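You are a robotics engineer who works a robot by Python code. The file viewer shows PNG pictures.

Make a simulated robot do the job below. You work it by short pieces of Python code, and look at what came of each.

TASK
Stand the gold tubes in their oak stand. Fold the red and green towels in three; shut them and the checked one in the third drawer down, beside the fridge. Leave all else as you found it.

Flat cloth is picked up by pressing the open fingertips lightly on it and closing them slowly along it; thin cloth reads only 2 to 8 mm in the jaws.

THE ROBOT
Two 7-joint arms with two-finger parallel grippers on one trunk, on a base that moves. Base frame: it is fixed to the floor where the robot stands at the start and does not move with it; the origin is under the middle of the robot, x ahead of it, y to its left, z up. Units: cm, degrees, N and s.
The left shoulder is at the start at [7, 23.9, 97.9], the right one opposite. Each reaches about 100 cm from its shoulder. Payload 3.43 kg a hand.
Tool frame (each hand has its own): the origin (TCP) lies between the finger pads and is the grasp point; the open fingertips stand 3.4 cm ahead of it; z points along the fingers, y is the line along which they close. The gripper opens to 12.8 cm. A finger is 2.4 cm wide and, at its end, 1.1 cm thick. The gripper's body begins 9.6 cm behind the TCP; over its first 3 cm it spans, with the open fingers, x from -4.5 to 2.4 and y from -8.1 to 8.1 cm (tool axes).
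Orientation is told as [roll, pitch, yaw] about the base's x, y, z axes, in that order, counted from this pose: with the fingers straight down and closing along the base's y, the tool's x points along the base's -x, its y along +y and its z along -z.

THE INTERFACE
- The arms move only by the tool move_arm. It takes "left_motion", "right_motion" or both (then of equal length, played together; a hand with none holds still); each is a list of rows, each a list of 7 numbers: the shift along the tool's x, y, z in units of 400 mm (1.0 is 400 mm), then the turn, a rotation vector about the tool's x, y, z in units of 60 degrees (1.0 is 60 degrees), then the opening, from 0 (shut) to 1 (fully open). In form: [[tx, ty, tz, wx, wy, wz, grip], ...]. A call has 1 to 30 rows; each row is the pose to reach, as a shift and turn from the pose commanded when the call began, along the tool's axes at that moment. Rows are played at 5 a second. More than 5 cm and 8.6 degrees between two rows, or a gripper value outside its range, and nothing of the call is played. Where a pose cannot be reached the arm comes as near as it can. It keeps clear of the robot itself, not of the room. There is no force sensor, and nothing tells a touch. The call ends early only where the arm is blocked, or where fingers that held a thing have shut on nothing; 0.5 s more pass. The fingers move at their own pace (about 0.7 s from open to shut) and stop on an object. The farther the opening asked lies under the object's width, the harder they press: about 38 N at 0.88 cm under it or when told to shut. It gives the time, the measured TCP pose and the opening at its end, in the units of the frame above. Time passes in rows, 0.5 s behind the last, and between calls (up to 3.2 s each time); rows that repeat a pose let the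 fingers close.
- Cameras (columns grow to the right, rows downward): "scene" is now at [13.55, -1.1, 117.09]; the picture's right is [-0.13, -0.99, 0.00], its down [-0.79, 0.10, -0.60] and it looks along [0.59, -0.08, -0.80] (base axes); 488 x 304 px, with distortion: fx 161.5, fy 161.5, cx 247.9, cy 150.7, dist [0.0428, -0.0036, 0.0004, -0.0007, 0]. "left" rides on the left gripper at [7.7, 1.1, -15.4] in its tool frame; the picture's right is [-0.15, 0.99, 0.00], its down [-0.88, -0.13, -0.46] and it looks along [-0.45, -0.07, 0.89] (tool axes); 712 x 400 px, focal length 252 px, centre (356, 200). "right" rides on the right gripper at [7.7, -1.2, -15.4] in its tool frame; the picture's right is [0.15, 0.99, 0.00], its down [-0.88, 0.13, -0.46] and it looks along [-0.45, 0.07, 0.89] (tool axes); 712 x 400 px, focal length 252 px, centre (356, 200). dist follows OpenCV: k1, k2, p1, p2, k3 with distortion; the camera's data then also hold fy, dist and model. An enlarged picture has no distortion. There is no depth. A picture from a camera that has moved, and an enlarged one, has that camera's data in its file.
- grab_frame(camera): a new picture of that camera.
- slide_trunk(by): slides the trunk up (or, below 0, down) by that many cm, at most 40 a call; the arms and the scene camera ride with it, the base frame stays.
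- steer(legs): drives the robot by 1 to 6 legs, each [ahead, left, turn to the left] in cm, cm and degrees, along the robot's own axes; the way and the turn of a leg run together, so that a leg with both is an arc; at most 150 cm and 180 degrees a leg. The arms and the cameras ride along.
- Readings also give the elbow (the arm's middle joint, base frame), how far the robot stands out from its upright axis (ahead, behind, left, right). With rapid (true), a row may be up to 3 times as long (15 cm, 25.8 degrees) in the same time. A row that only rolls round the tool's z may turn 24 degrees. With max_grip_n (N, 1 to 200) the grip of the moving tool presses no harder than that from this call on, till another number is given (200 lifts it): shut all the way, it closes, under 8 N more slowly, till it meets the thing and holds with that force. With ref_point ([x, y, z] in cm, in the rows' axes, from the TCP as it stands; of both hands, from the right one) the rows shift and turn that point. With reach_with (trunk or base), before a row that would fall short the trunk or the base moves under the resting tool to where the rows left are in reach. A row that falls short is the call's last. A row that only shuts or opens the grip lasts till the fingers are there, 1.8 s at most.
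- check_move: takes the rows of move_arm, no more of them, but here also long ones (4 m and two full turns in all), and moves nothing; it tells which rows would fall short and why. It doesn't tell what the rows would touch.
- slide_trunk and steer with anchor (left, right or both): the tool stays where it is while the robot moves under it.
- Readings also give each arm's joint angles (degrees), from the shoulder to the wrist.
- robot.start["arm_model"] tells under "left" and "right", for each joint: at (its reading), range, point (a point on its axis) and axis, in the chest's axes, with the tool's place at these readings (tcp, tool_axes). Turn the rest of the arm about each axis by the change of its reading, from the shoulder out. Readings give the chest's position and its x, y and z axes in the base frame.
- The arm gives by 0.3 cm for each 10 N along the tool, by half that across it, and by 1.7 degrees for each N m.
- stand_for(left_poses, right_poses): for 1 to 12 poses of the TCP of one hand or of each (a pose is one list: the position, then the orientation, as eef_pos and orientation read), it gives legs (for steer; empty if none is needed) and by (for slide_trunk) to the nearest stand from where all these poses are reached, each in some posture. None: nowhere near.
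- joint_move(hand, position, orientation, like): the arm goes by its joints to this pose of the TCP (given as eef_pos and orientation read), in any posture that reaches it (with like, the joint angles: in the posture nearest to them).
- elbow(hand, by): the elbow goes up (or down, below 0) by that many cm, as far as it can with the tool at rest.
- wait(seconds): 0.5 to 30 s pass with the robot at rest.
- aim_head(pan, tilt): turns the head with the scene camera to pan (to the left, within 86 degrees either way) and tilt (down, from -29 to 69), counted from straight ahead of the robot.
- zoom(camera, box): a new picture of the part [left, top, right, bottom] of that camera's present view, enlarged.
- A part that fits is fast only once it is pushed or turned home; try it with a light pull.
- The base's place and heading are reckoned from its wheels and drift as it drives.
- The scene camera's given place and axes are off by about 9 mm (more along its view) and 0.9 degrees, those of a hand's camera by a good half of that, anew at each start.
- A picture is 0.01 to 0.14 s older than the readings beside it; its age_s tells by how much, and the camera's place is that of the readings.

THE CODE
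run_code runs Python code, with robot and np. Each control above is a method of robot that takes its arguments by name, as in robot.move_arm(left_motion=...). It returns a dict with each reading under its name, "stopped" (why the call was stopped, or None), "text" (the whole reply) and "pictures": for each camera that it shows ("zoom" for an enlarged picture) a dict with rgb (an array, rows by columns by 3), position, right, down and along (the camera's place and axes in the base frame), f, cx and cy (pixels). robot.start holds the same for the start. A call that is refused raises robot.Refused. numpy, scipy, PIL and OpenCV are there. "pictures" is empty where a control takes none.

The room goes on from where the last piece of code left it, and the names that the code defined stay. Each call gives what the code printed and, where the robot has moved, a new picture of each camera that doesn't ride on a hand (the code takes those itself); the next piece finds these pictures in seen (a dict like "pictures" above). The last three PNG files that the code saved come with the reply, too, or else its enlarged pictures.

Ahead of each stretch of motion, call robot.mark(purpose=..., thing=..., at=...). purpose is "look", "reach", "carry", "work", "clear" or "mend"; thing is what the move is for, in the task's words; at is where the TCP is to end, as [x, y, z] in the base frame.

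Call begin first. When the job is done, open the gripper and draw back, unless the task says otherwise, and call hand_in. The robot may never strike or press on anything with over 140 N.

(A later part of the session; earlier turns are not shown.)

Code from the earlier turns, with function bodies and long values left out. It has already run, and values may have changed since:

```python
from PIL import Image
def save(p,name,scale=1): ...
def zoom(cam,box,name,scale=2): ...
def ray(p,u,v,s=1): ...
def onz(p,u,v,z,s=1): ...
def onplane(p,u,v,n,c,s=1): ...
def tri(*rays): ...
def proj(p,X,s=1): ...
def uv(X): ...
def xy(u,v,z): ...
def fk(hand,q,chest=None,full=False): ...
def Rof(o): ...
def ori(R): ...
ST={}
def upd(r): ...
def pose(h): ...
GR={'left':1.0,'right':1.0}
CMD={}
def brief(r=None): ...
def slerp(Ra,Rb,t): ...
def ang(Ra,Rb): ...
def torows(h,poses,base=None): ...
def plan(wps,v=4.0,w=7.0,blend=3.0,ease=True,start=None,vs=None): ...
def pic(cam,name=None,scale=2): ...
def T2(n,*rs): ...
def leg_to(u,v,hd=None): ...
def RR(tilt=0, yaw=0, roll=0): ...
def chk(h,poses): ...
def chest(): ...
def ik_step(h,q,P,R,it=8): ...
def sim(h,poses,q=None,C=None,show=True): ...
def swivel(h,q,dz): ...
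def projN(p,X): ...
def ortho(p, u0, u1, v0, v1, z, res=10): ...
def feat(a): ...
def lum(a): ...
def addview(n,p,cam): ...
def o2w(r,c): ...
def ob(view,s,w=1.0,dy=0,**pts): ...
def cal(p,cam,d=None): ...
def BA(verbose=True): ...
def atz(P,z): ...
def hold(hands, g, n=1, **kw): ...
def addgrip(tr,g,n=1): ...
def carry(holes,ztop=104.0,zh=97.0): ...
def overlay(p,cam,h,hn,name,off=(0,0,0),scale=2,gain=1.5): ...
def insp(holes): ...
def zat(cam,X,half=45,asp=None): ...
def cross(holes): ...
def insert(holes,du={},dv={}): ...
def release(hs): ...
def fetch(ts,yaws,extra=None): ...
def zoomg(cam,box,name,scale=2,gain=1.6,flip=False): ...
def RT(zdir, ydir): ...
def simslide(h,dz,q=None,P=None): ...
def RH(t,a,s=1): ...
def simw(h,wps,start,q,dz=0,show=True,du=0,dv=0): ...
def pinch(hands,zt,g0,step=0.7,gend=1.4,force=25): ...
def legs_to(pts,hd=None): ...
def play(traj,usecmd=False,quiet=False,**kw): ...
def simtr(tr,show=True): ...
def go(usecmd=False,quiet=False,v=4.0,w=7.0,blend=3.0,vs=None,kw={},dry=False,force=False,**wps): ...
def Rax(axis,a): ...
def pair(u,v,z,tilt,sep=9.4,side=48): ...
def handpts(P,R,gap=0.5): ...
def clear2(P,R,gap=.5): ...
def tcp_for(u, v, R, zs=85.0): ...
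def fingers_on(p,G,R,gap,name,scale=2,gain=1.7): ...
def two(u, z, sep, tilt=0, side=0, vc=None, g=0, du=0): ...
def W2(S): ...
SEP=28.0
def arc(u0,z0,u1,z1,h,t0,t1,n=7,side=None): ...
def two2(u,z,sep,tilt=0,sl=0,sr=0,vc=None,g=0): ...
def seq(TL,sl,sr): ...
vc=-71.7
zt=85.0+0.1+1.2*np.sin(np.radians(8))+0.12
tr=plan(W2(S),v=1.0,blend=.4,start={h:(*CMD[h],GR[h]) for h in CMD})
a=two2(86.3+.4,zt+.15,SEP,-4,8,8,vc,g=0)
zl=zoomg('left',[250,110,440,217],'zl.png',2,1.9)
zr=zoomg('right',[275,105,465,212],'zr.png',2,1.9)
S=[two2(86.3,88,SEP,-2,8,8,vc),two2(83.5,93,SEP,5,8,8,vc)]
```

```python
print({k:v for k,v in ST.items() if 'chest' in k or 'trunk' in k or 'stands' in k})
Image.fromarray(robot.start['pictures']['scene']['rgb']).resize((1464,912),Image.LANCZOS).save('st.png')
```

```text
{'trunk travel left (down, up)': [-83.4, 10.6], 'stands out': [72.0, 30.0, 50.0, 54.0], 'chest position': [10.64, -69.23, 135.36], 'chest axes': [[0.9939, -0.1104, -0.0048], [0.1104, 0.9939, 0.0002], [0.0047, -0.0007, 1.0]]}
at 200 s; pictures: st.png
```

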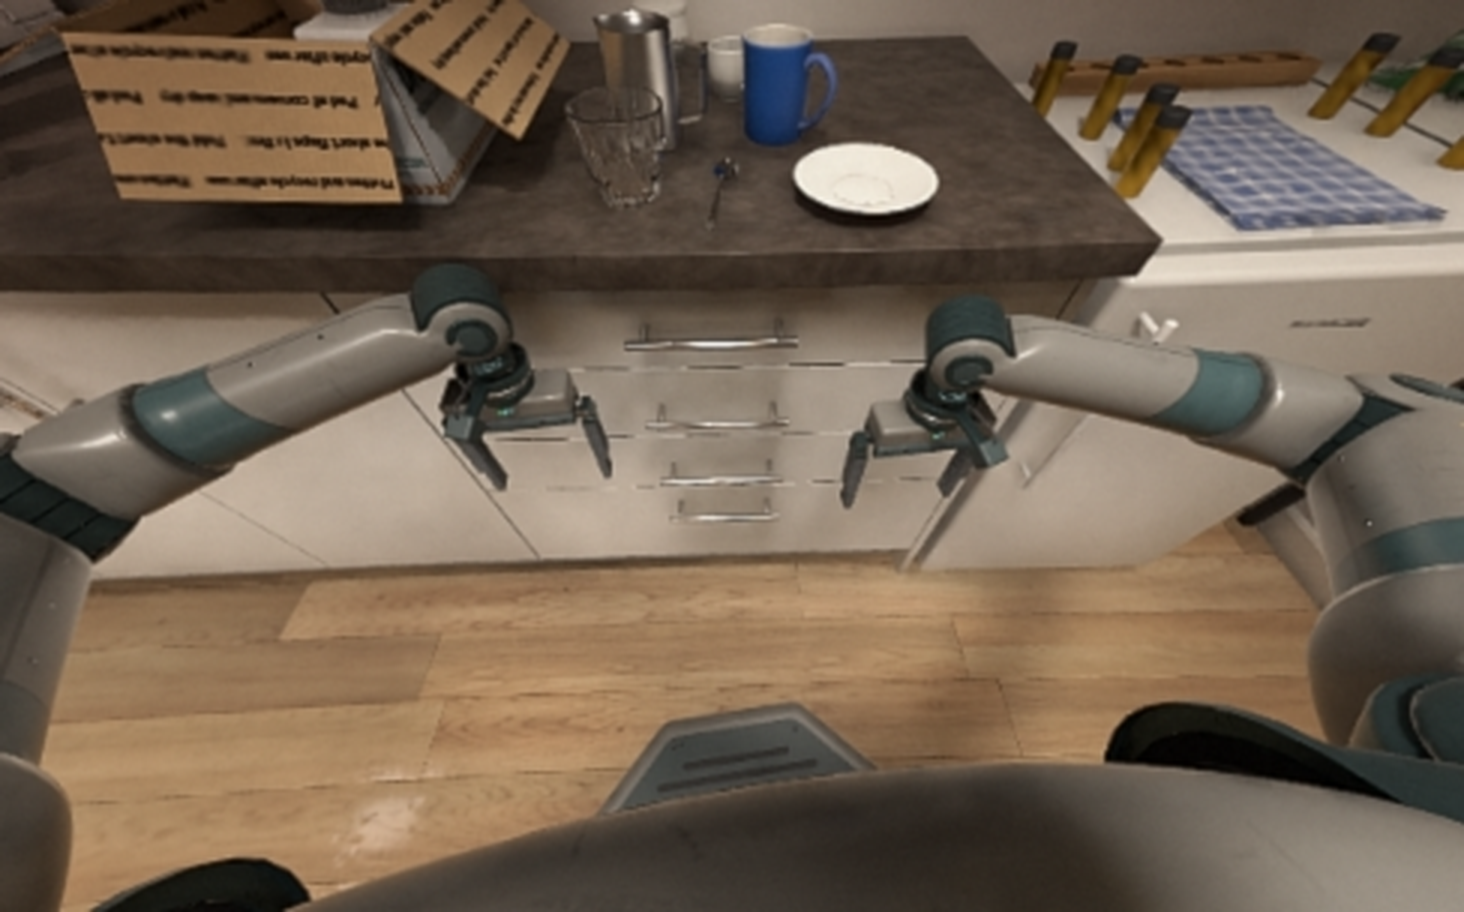

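```python
print(robot.start['chest position'])
for tl in(15,20,25,30,35,40):
    print(tl,[(u,clear2(*two2(u,48.6,SEP,tl,8,8,19.5)[1][:2],gap=3)['handle'],clear2(*two2(u,48.6,SEP,tl,8,8,19.5)[1][:2],gap=3)['front']) for u in(52,54,56,58)])
```

```text
[0.36, -0.03, 97.91]
15 [(52, np.float64(1.5), np.float64(5.1)), (54, np.float64(-0.2), np.float64(3.1)), (56, np.float64(-0.4), np.float64(1.1)), (58, np.float64(-0.5), np.float64(0.0))]
20 [(52, np.float64(2.7), np.float64(6.3)), (54, np.float64(0.9), np.float64(4.3)), (56, np.float64(-0.0), np.float64(2.3)), (58, np.float64(-0.1), np.float64(0.3))]
25 [(52, np.float64(3.9), np.float64(7.6)), (54, np.float64(2.1), np.float64(5.6)), (56, np.float64(0.3), np.float64(3.6)), (58, np.float64(0.3), np.float64(1.6))]
30 [(52, np.float64(5.0), np.float64(8.8)), (54, np.float64(3.2), np.float64(6.8)), (56, np.float64(1.5), np.float64(4.8)), (58, np.float64(-0.2), np.float64(2.8))]
35 [(52, np.float64(6.2), np.float64(9.6)), (54, np.float64(4.4), np.float64(8.0)), (56, np.float64(2.6), np.float64(6.1)), (58, np.float64(1.0), np.float64(4.1))]
40 [(52, np.float64(7.5), np.float64(9.9)), (54, np.float64(5.6), np.float64(8.3)), (56, np.float64(3.8), np.float64(6.8)), (58, np.float64(2.2), np.float64(5.3))]
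at 200 s; pictures: none, as the robot has not moved
```

```python
S=[two2(76,98.5,SEP,11,8,8,vc),two2(67,100.3,SEP,14,8,8,vc)]
go(**W2(S),usecmd=True,v=3)
L=legs_to([(-3,-56),(-7.5,22.5)]); print(L)
upd(robot.steer(legs=L)); CMD.clear(); brief()
ps=cal(pic('scene','s.png',3),'scene')
pl=cal(pic('left','l.png',2),'left'); pr=cal(pic('right','r.png',2),'right')
```

```text
t 202.3 stopped None base [10.37, -69.3, -6.2] out [53.0, 30.0, 55.0, 62.0] chest z 135.29
  left uv [ 66.11 -57.29 103.39] ori [14.4, -7.7, -97.3] gap 0.36 q [70.9, 37.9, -84.3, 131.8, 59.9, -88.1, 1.9] elb [ 58.4 -20.3 123.9]
  right uv [ 66.09 -86.21 103.35] ori [-14.4, -7.3, 85.7] gap 0.31 q [62.8, 48.1, -73.8, 133.5, 60.7, -88.9, -10.5] elb [  51.59 -121.74  122.  ]
[[-20.469611911809444, 11.813411401987635, 0.2999999999999998], [-4.500000000000002, 78.5, 0.0]]
t 208.4 stopped None base [-5.53, 21.57, -5.1] out [53.0, 30.0, 55.0, 62.0] chest z 135.29
  left uv [ 40.71  32.12 103.38] ori [14.5, -7.7, -96.3] gap 0.36 q [70.9, 38.0, -84.3, 131.9, 59.8, -88.1, 1.9] elb [ 32.29  68.88 123.9 ]
  right uv [ 41.28   3.19 103.39] ori [-14.4, -7.3, 86.8] gap 0.31 q [62.8, 48.1, -73.8, 133.5, 60.7, -89.0, -10.4] elb [ 27.5  -32.65 122.  ]
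at 208 s; pictures: scene, s.png, l.png, r.png
```

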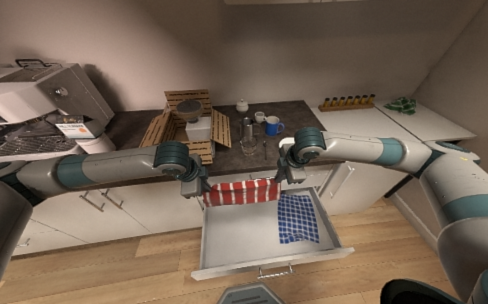

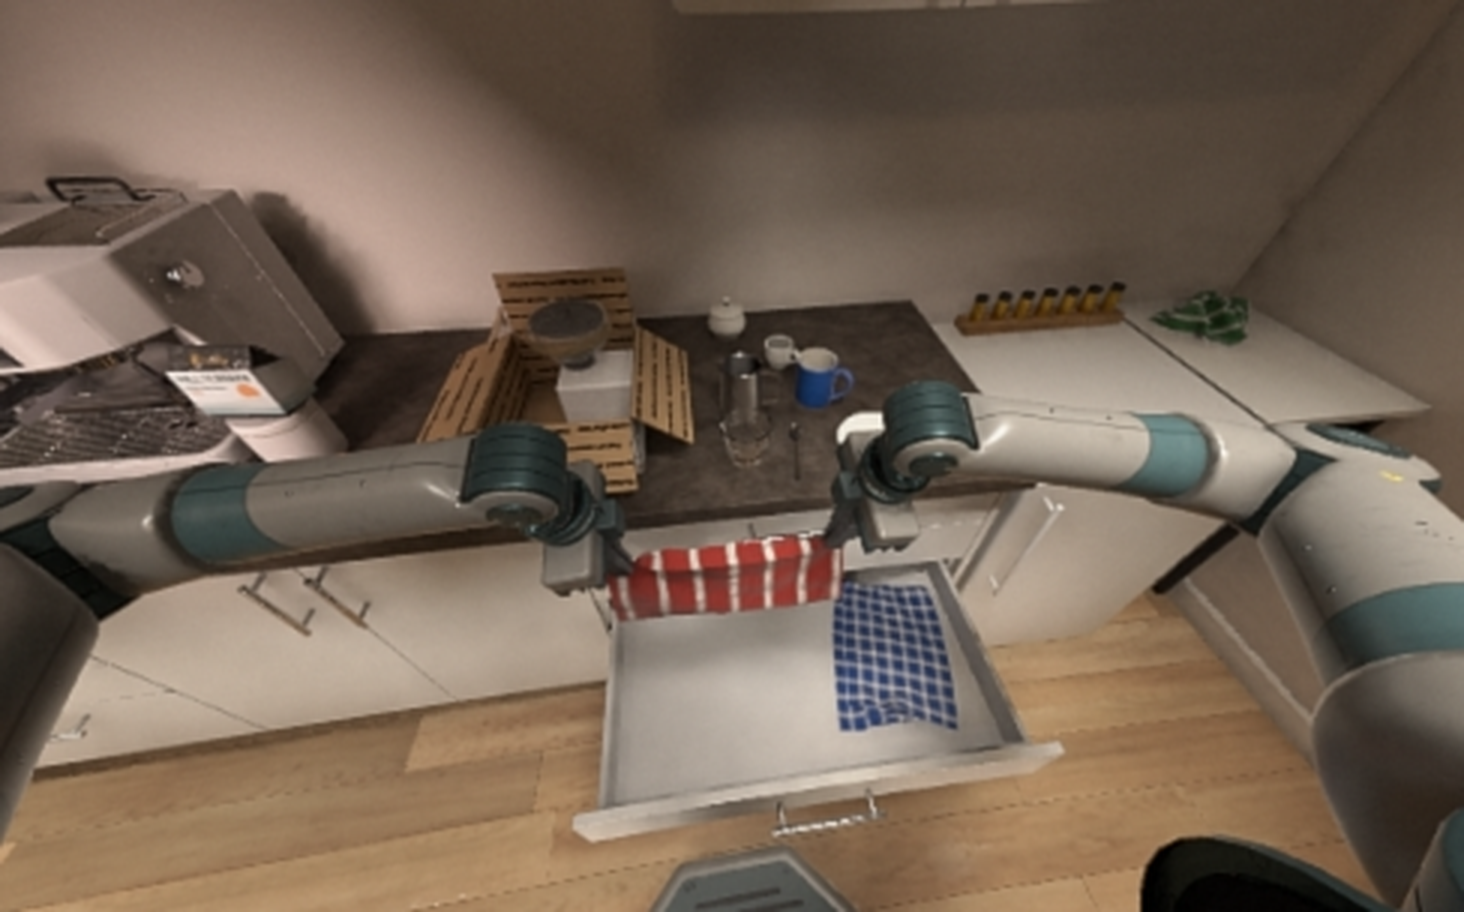

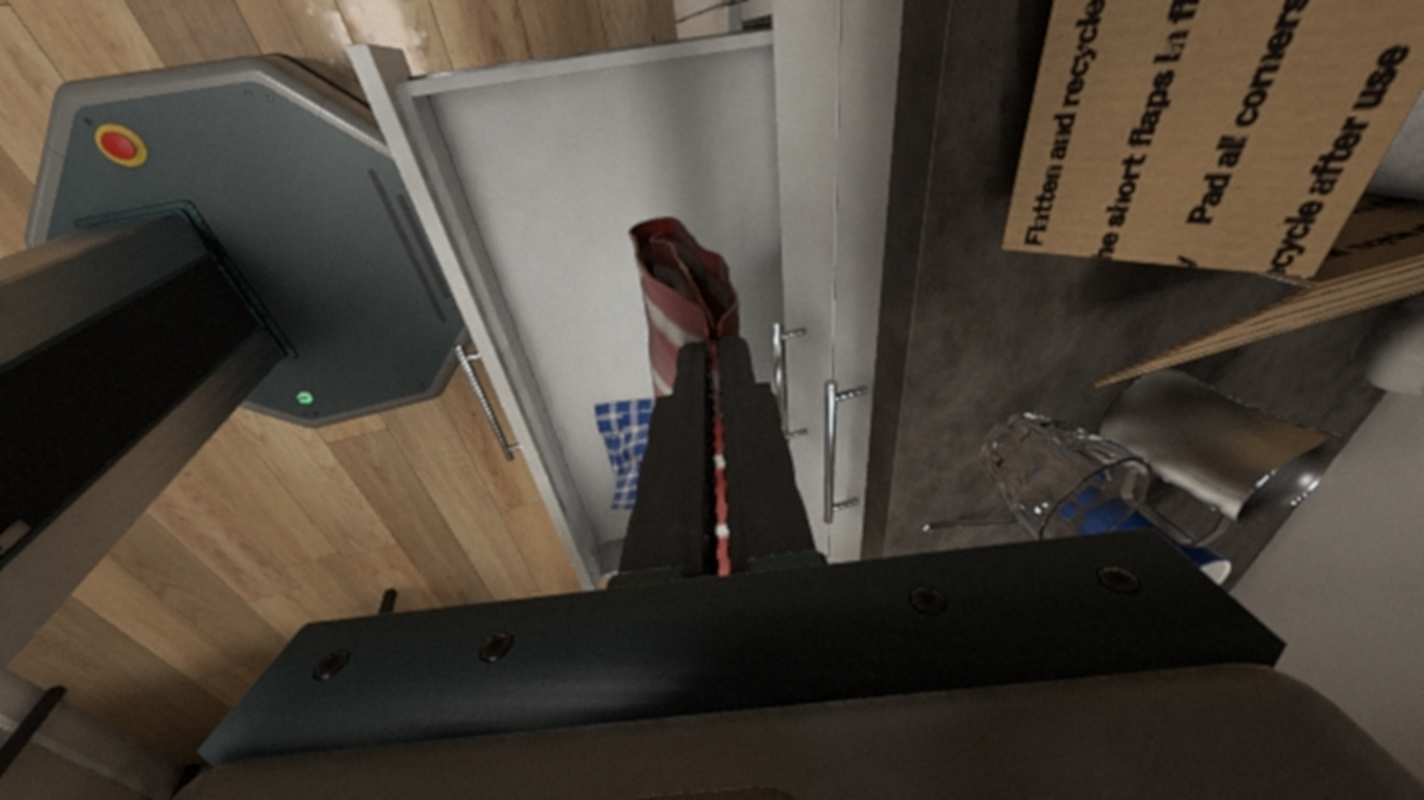

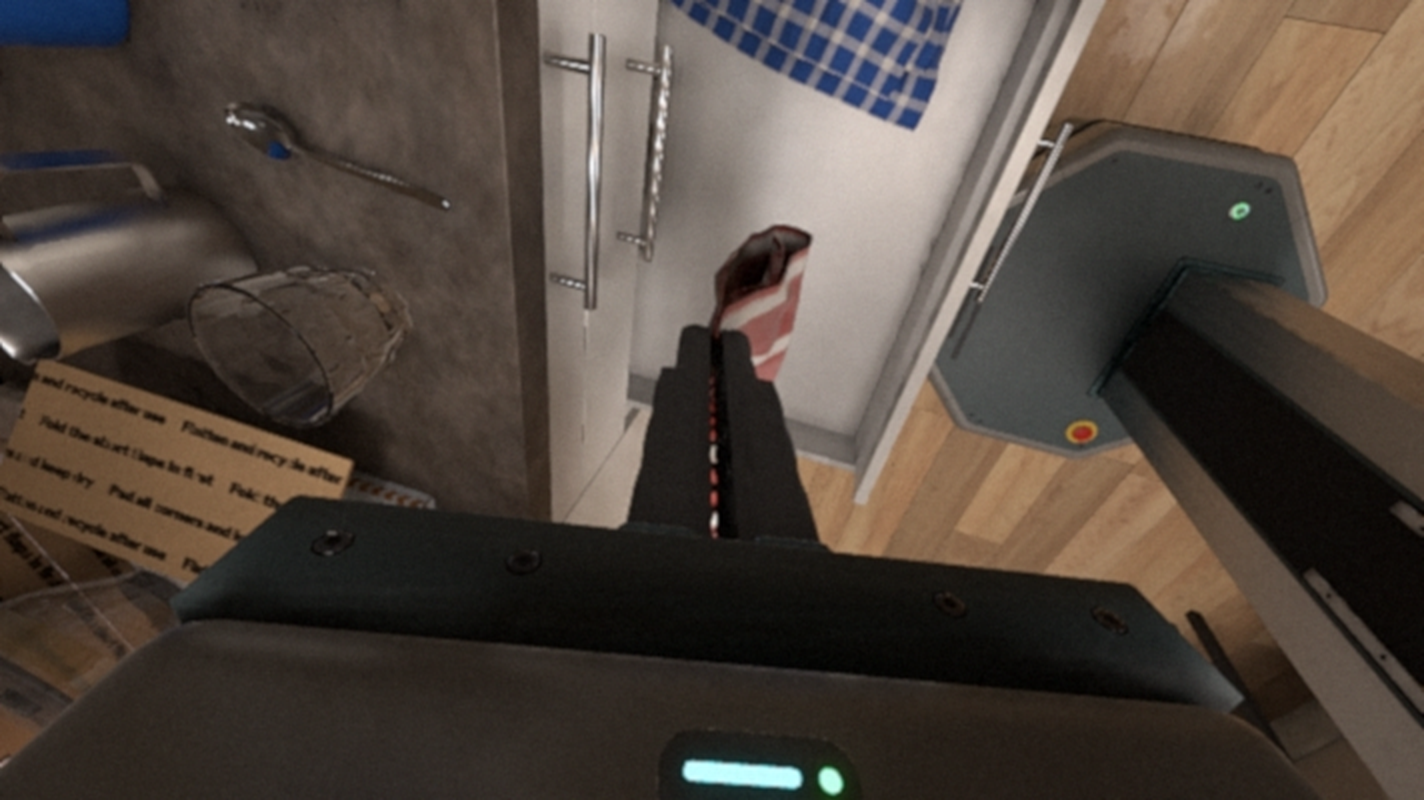

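```python
T2('h2 left end',ray(pl,778,325,2),ray(pr,648,259,2))
T2('h1 left end',ray(pl,831,382,2),ray(pr,590,308,2))
T2('h1 right end',ray(pl,829,521,2),ray(pr,598,35,2))
T2('h3 left end',ray(pl,458,347,2),ray(pr,980,301,2))
T2('h3 right end',ray(pl,511,458,2),ray(pr,1069,125,2))
T2('checked corner',ray(pl,595,404,2),ray(pr,914,129,2))
T2('flap',ray(pl,1003,248,2),ray(ps,637,490,3))
print('floor corner',uv(onz(pl,428,96,47.4,2)),uv(onz(pl,770,48,47.4,2)))
T2('banner bottom L',ray(pl,631,231,2),ray(ps,617,619,3)); T2('banner bottom R',ray(pr,810,236,2),ray(ps,839,598,3))
```

```text
h2 left end uv [57.32 13.94 65.46] [0.11, 0.11]
h1 left end uv [57.24 14.16 79.61] [0.02, 0.02]
h1 right end uv [57.21 -5.79 79.64] [0.12, 0.12]
h3 left end uv [18.41 14.09 51.13] [0.03, 0.03]
h3 right end uv [18.4  -5.61 50.91] [0.14, 0.14]
checked corner uv [32.67 -2.29 47.01] [0.03, 0.03]
flap uv [59.78 31.13 94.41] [0.12, 0.12]
floor corner [25.42 41.46 47.4 ] [64.96 41.22 47.4 ]
banner bottom L uv [40.41 34.36 88.54] [0.04, 0.04]
banner bottom R uv [39.77  1.42 87.91] [0.07, 0.07]
at 208 s; pictures: none, as the robot has not moved
```

```python
upd(robot.slide_trunk(by=-36)); CMD.clear()
vd=20.0
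S=[two2(42.5,60.5,SEP,15,8,8,vd),two2(45.5,56.8,SEP,18,8,8,vd),two2(50,52.8,SEP,22,8,8,vd),two2(52.8,49.6,SEP,25,8,8,vd)]
print([clear2(*s[1][:2]) for s in S])
go(**W2(S),v=2,dry=True)
go(**W2(S),v=2)
pl=cal(pic('left','l.png',2),'left'); pr=cal(pic('right','r.png',2),'right'); ps=cal(pic('scene','s.png',3),'scene')
```

```text
[{'handle': np.float64(13.0), 'front': np.float64(14.6), 'floor': np.float64(12.6), 'vmin': np.float64(-6.5)}, {'handle': np.float64(9.9), 'front': np.float64(12.3), 'floor': np.float64(8.8), 'vmin': np.float64(-6.5)}, {'handle': np.float64(5.0), 'front': np.float64(8.8), 'floor': np.float64(4.7), 'vmin': np.float64(-6.5)}, {'handle': np.float64(2.8), 'front': np.float64(6.8), 'floor': np.float64(1.5), 'vmin': np.float64(-6.5)}]
sim left min [ 59.  37. -90. 109.  37. -87. -12.] max [ 70.  41. -85. 131.  59. -67.  -0.] elb min [29. 69. 81.] max [32. 71. 88.] err 0.0 
sim right min [ 52.  40. -80. 110.  36. -88. -18.] max [ 62.  47. -74. 132.  59. -70. -10.] elb min [ 27. -32.  78.] max [ 28. -28.  85.] err 0.0 
t 216.9 stopped None base [-5.53, 21.58, -5.2] out [62.0, 30.0, 54.0, 57.0] chest z 99.29
  left uv [51.51 34.44 52.55] ori [25.3, -7.5, -99.4] gap 0.36 q [58.7, 37.7, -89.3, 109.3, 37.0, -66.8, -12.1] elb [29.1  68.65 80.7 ]
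  right uv [51.51  5.52 52.52] ori [-25.3, -7.0, 87.7] gap 0.31 q [51.5, 40.2, -79.7, 110.6, 35.7, -70.2, -17.8] elb [ 27.03 -28.07  78.1 ]
at 217 s; pictures: scene, l.png, r.png, s.png
```

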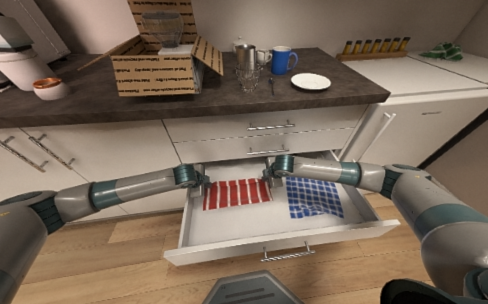

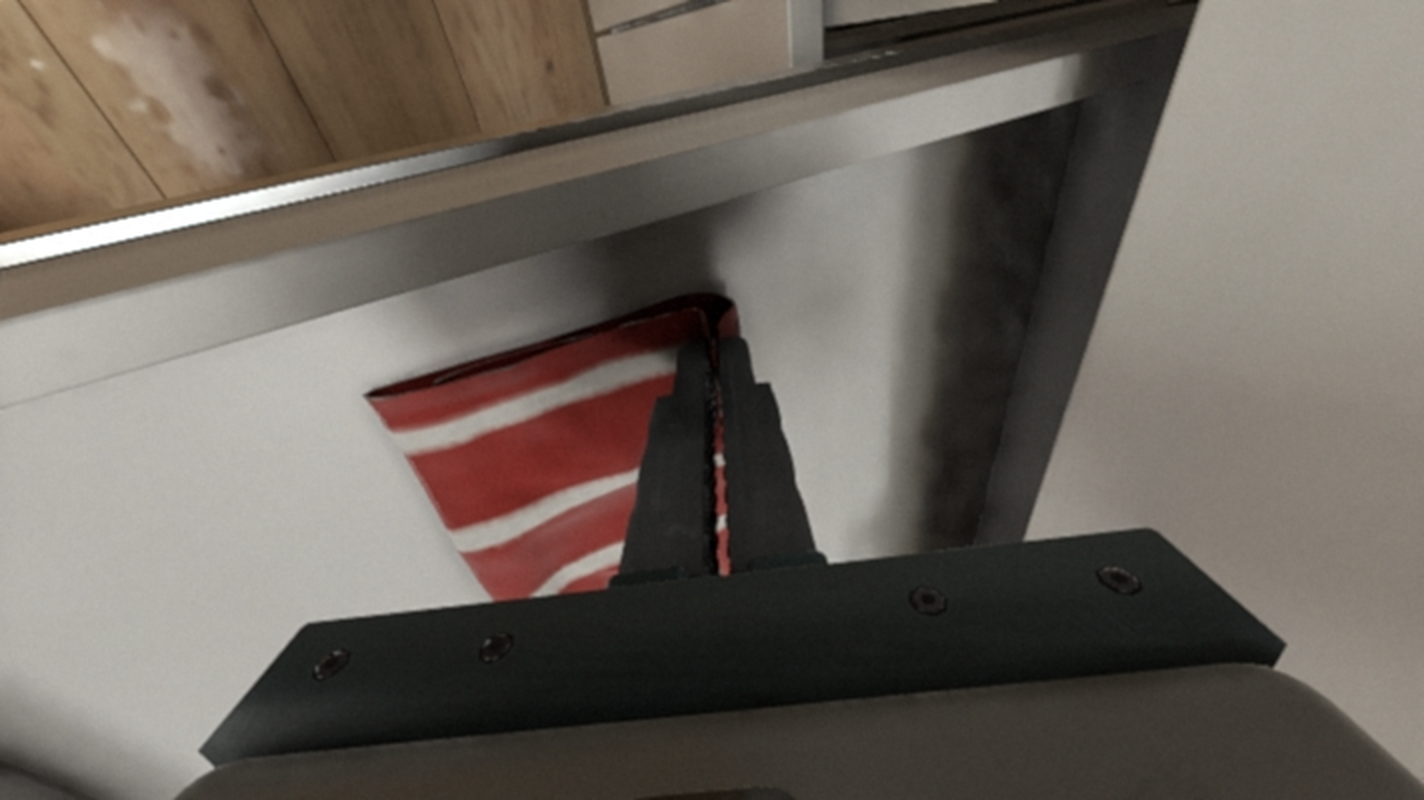

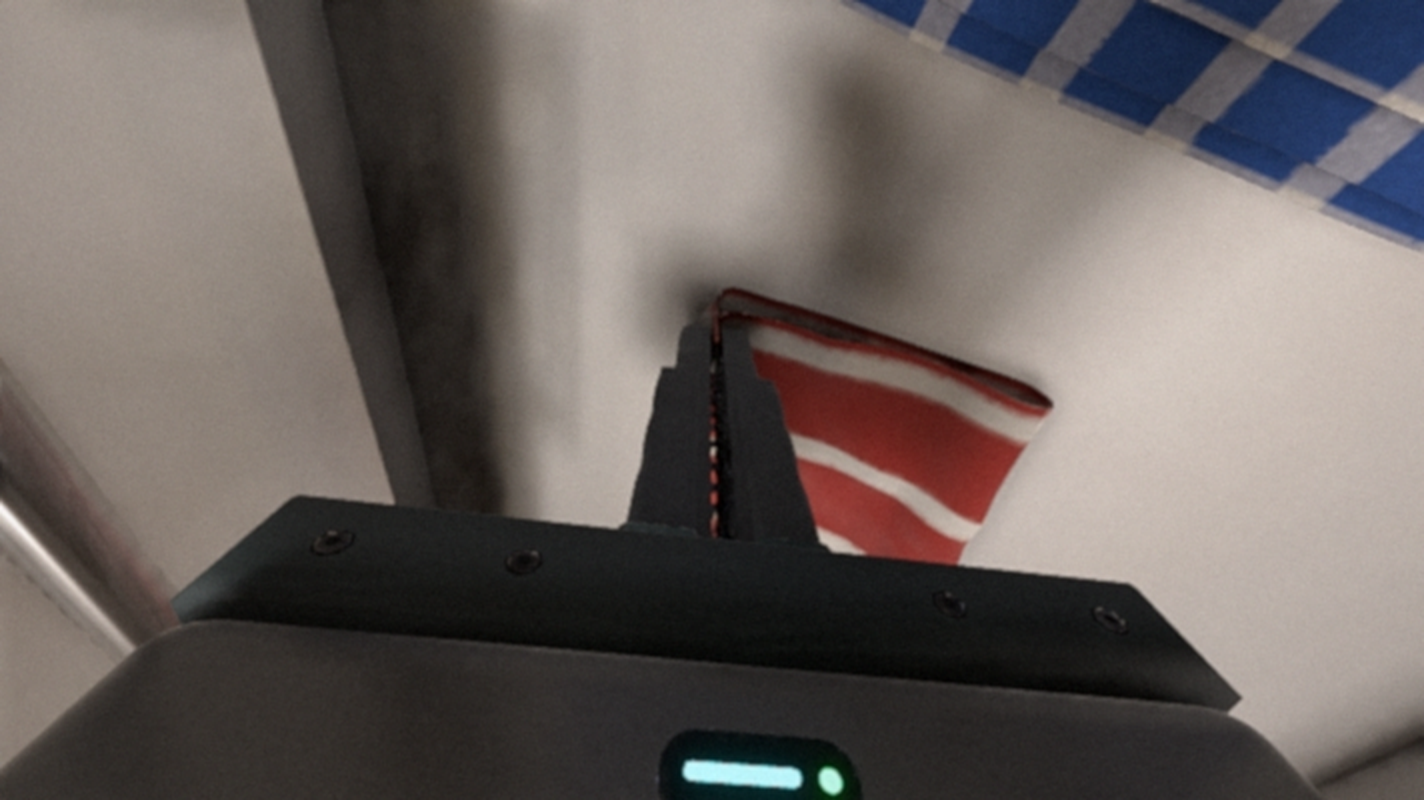

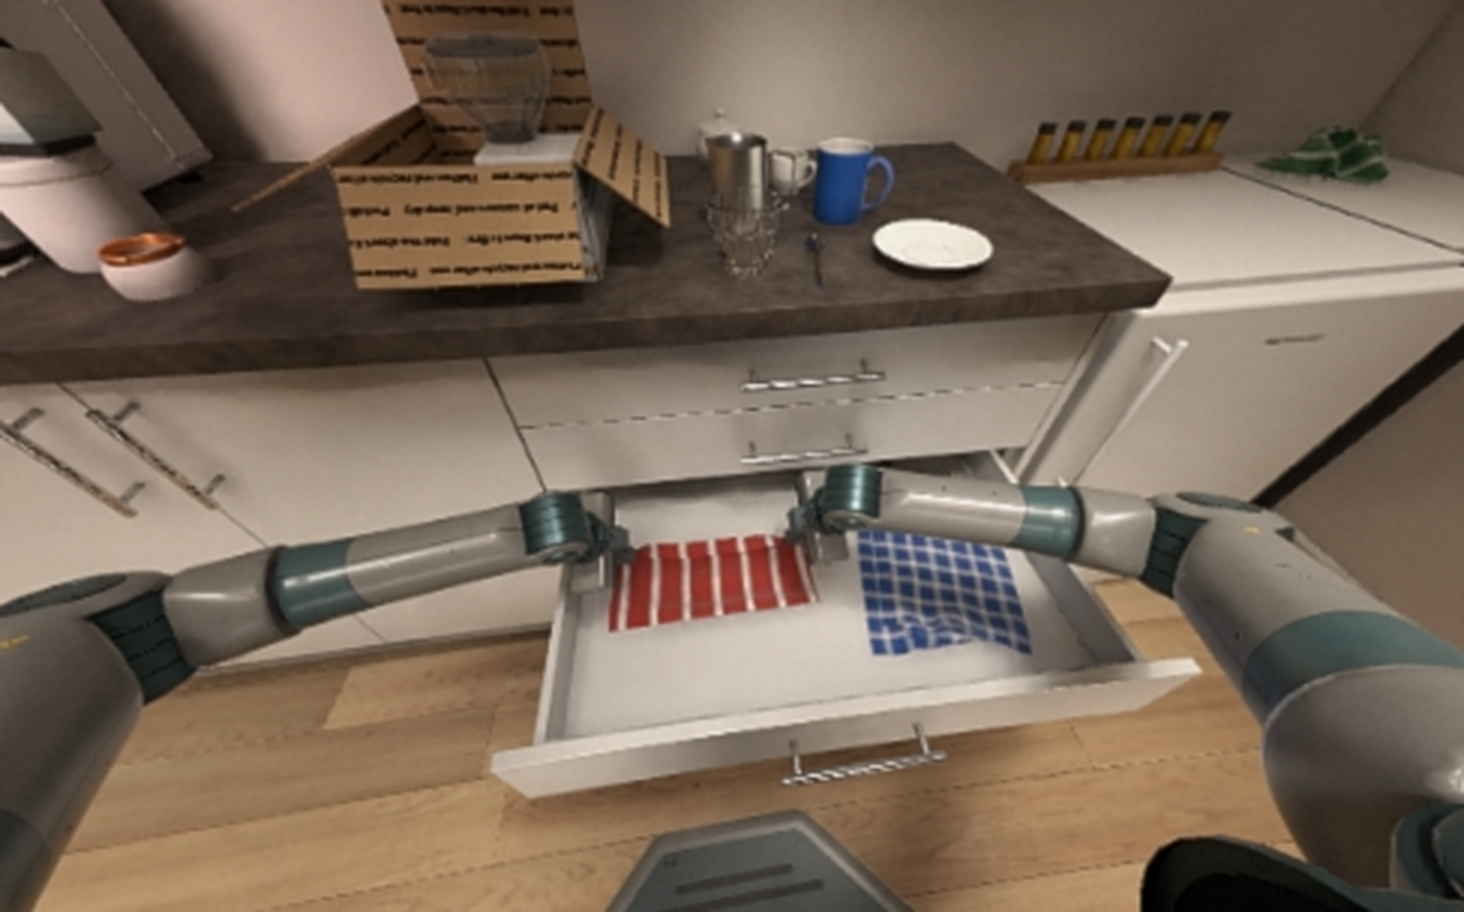

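```python
robot.mark(purpose='clear',thing='red towel in the drawer',at=[float(x) for x in xy(45,5.5,64)])
S=[two2(53.3,49.0,SEP,26,8,8,vd),two2(55.1,49.45,SEP,31,8,8,vd,g=3/12.8)]
print([clear2(*s[1][:2],gap=s[1][2]*12.8) for s in S])
go(**W2(S),v=0.7,blend=.3,usecmd=True)
zl=zoomg('left',[200,110,470,262],'zl.png',2,1.9)
zr=zoomg('right',[270,105,540,257],'zr.png',2,1.9)
zs=zoomg('scene',[185,160,290,225],'zs.png',2,1.4)
```

```text
[{'handle': np.float64(2.8), 'front': np.float64(6.5), 'floor': np.float64(1.0), 'vmin': np.float64(-6.5)}, {'handle': np.float64(2.1), 'front': np.float64(6.0), 'floor': np.float64(0.6), 'vmin': np.float64(-6.5)}]
t 218.9 stopped None base [-5.53, 21.58, -5.2] out [66.0, 30.0, 54.0, 56.0] chest z 99.29
  left uv [53.52 34.44 52.25] ori [31.1, -6.9, -100.2] gap 3.02 q [57.8, 37.2, -90.1, 108.0, 29.6, -64.6, -10.1] elb [28.93 68.34 80.1 ]
  right uv [53.49  5.57 52.22] ori [-31.1, -6.7, 88.4] gap 2.98 q [50.0, 39.8, -79.6, 109.3, 28.7, -67.2, -16.8] elb [ 26.7 -27.8  77.3]
at 219 s; pictures: scene, zl.png, zr.png, zs.png
```

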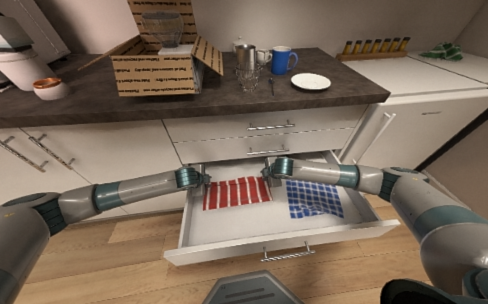

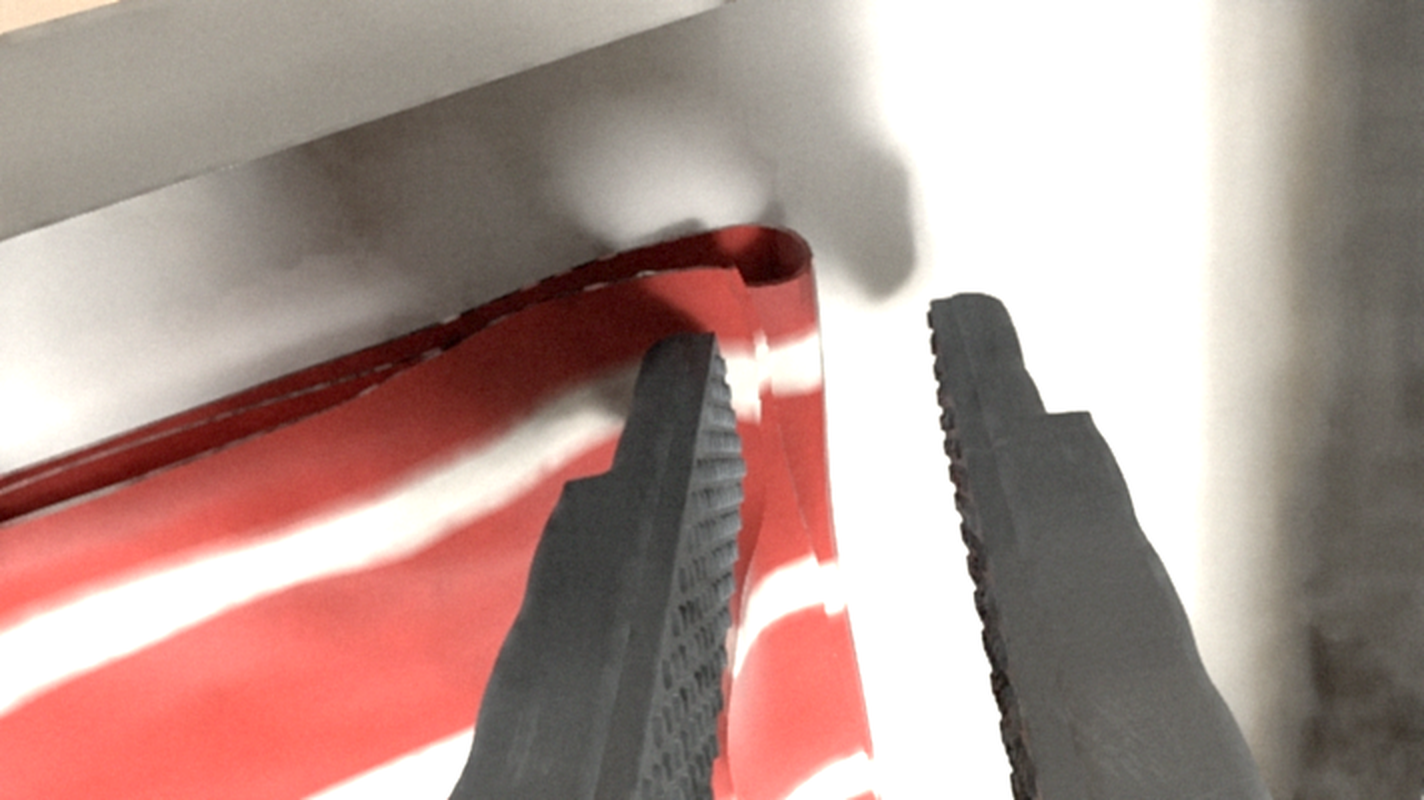

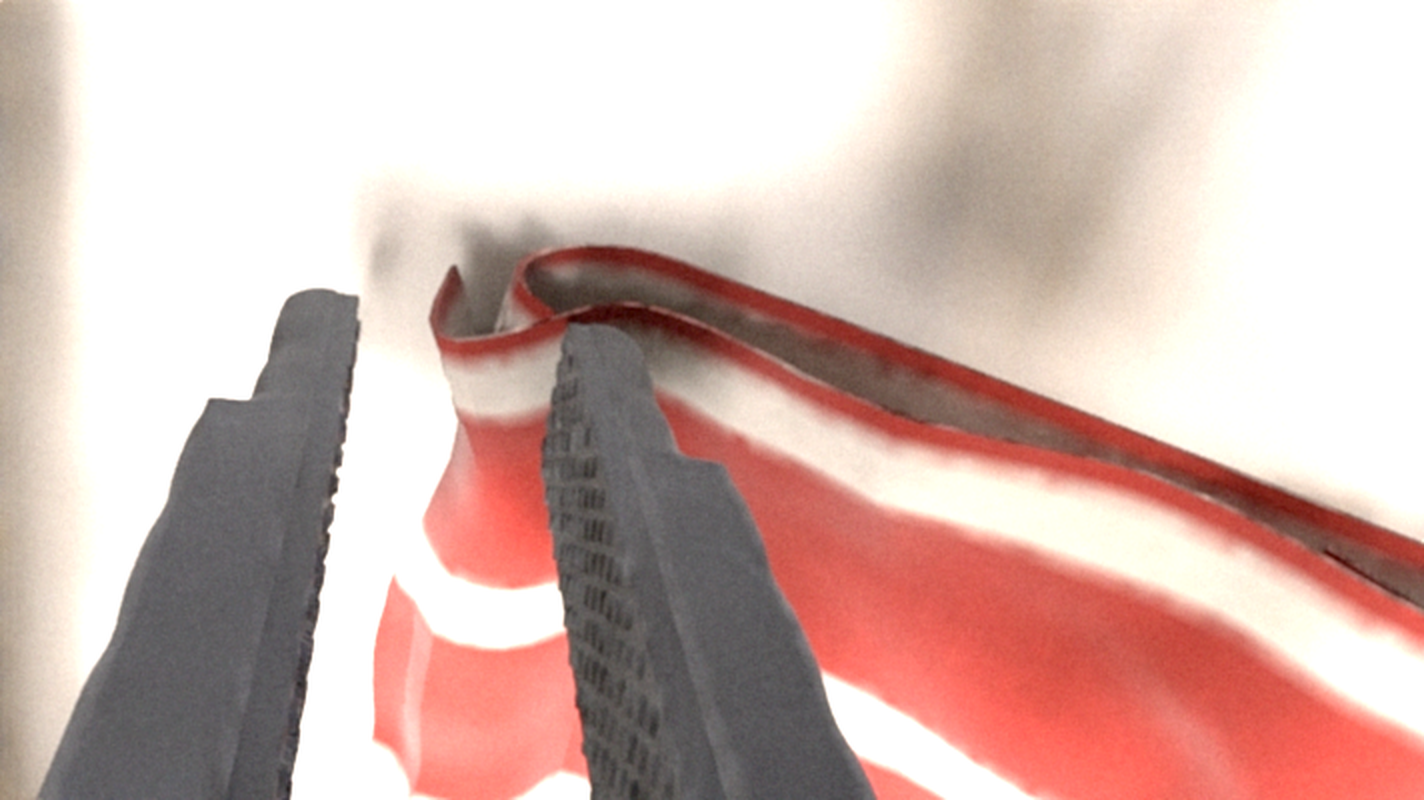

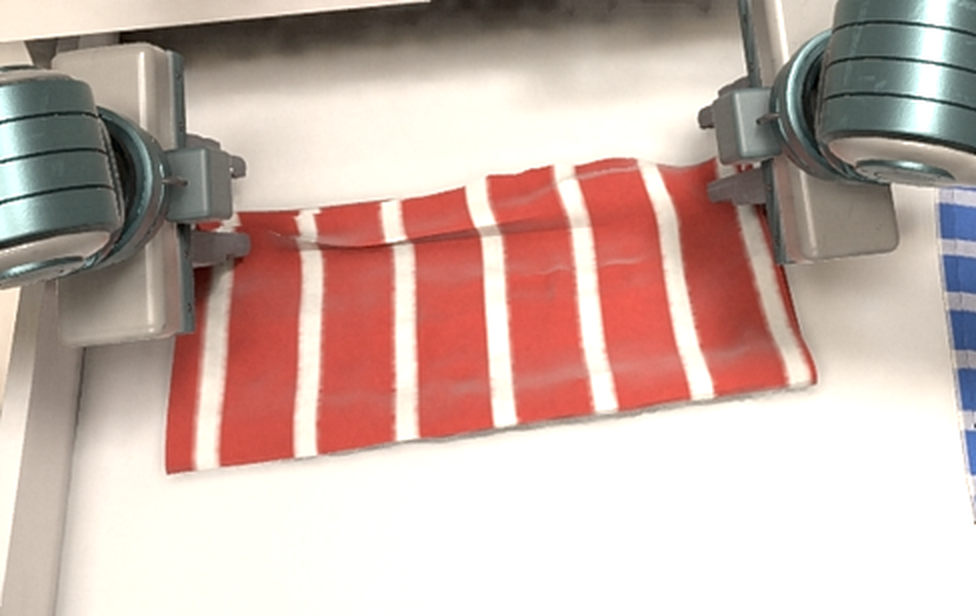

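```python
zl=zoomg('left',[310,135,400,190],'zl.png',2,2.6)
zr=zoomg('right',[330,135,420,190],'zr.png',2,2.4)
zs=zoomg('scene',[200,168,270,195],'zs.png',3,1.3)
```

```text
at 219 s; pictures: zl.png, zr.png, zs.png
```

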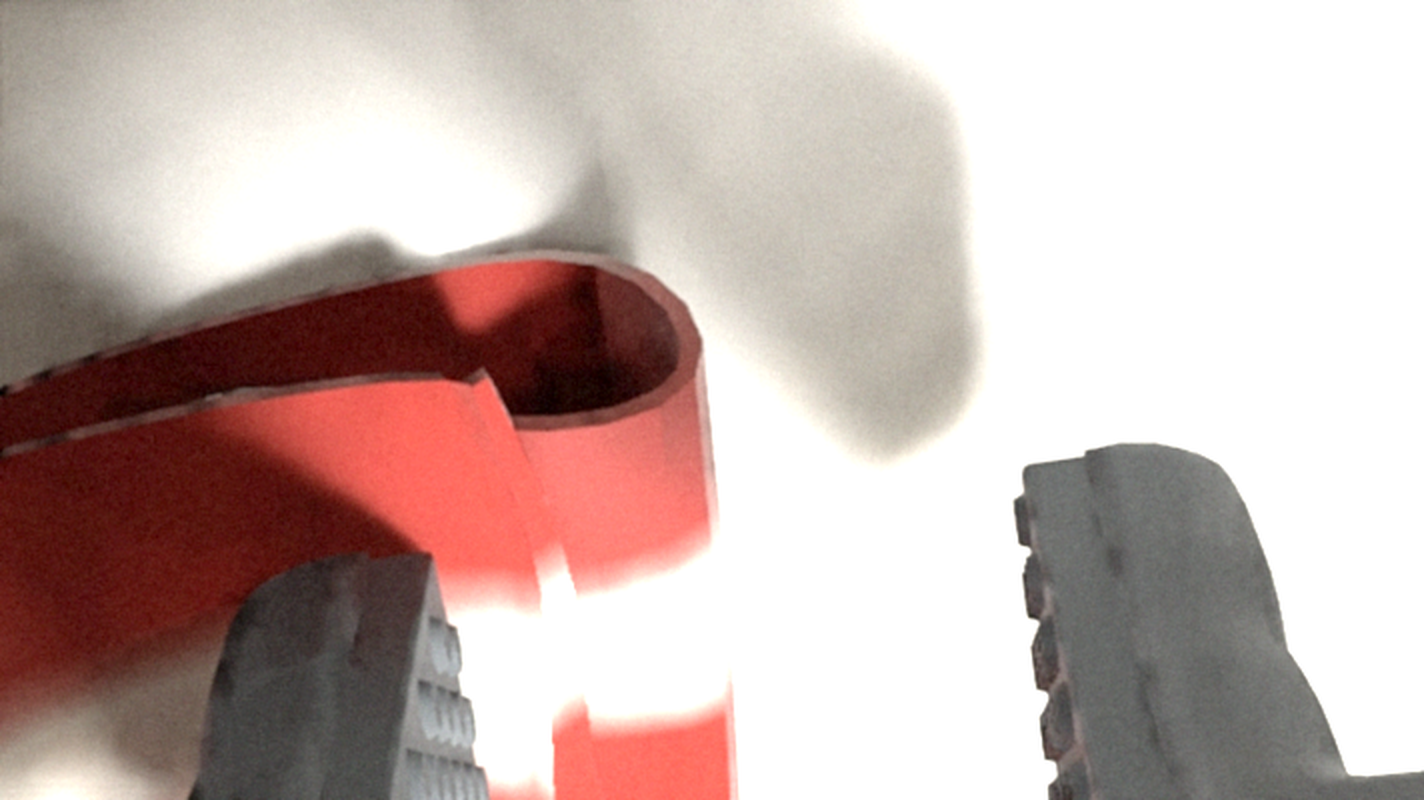

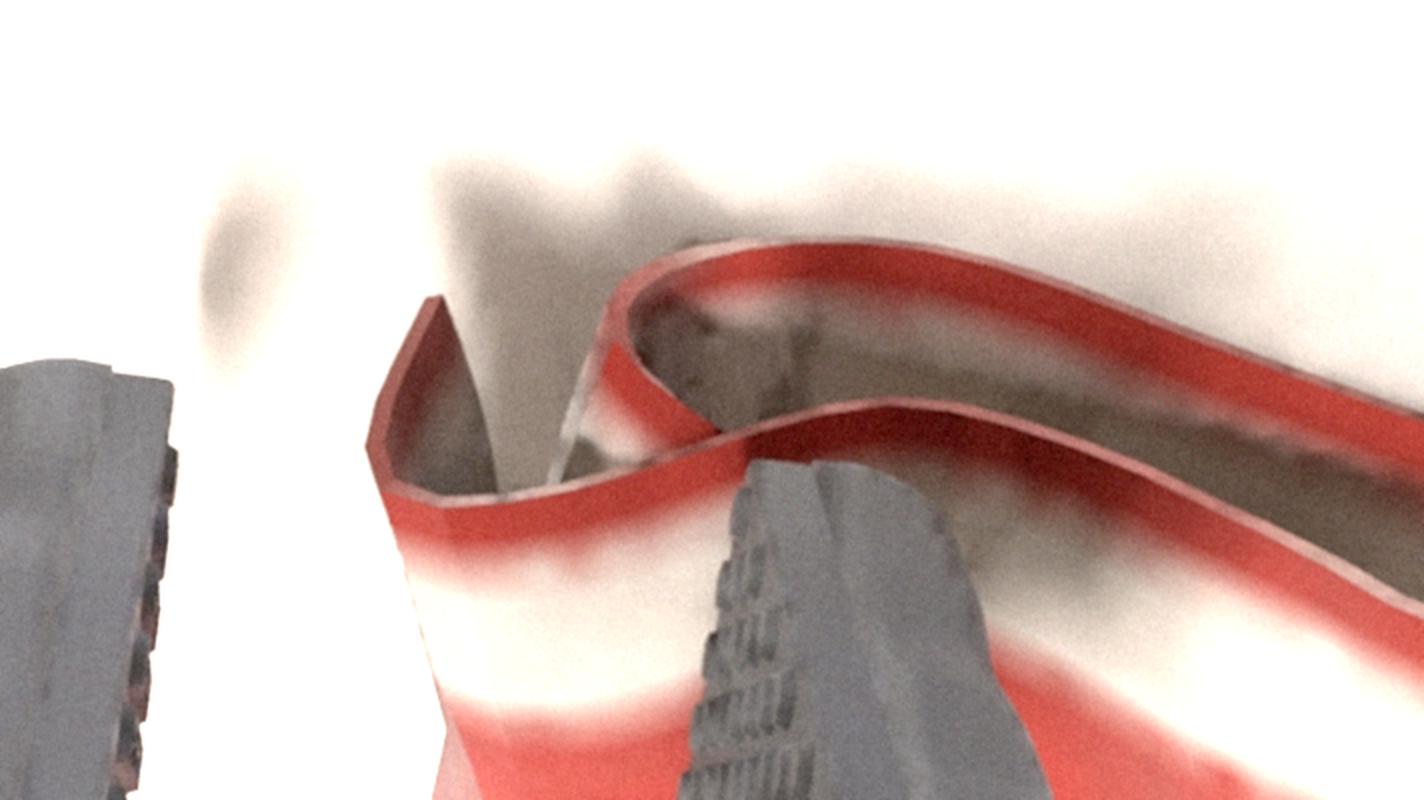

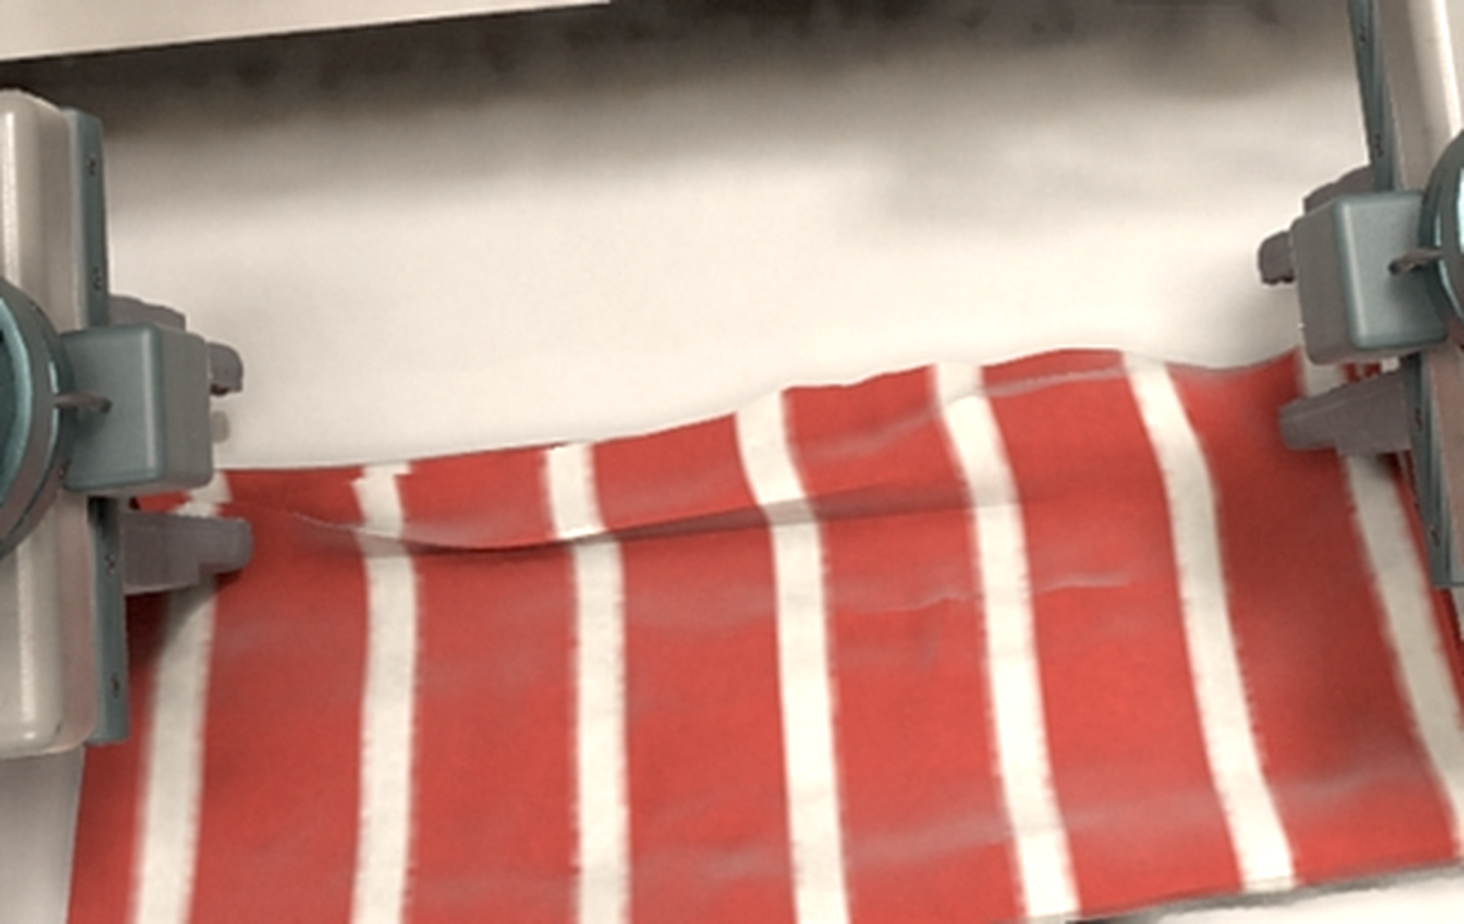

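```python
robot.mark(purpose='work',thing='smooth the red towel\'s far side',at=[float(x) for x in two2(57.7,49.9,SEP,40,8,8,vd)[1][0]])
S=[two2(56.4,49.6,SEP,36,8,8,vd,g=3/12.8),two2(57.8,49.95,SEP,41,8,8,vd,g=3/12.8)]
print([clear2(*s[1][:2],gap=s[1][2]*12.8) for s in S])
go(**W2(S),v=0.8,blend=.3,usecmd=True)
zl=zoomg('left',[250,120,450,232],'zl.png',2,2.2)
zr=zoomg('right',[280,115,480,227],'zr.png',2,2.1)
zs=zoomg('scene',[185,160,290,225],'zs.png',2,1.4)
```

```text
[{'handle': np.float64(2.0), 'front': np.float64(5.6), 'floor': np.float64(0.5), 'vmin': np.float64(-6.5)}, {'handle': np.float64(1.8), 'front': np.float64(4.7), 'floor': np.float64(0.7), 'vmin': np.float64(-6.5)}]
t 220.2 stopped None base [-5.53, 21.58, -5.2] out [68.0, 30.0, 54.0, 56.0] chest z 99.27
  left uv [55.7  34.42 52.38] ori [41.2, -6.0, -100.9] gap 3.02 q [54.4, 36.9, -89.2, 107.4, 15.4, -63.0, -6.1] elb [27.84 68.12 78.2 ]
  right uv [55.71  5.54 52.38] ori [-41.3, -5.9, 89.5] gap 2.98 q [47.5, 39.7, -80.0, 108.6, 15.1, -63.4, -12.7] elb [ 25.69 -27.81  76.  ]
at 220 s; pictures: scene, zl.png, zr.png, zs.png
```

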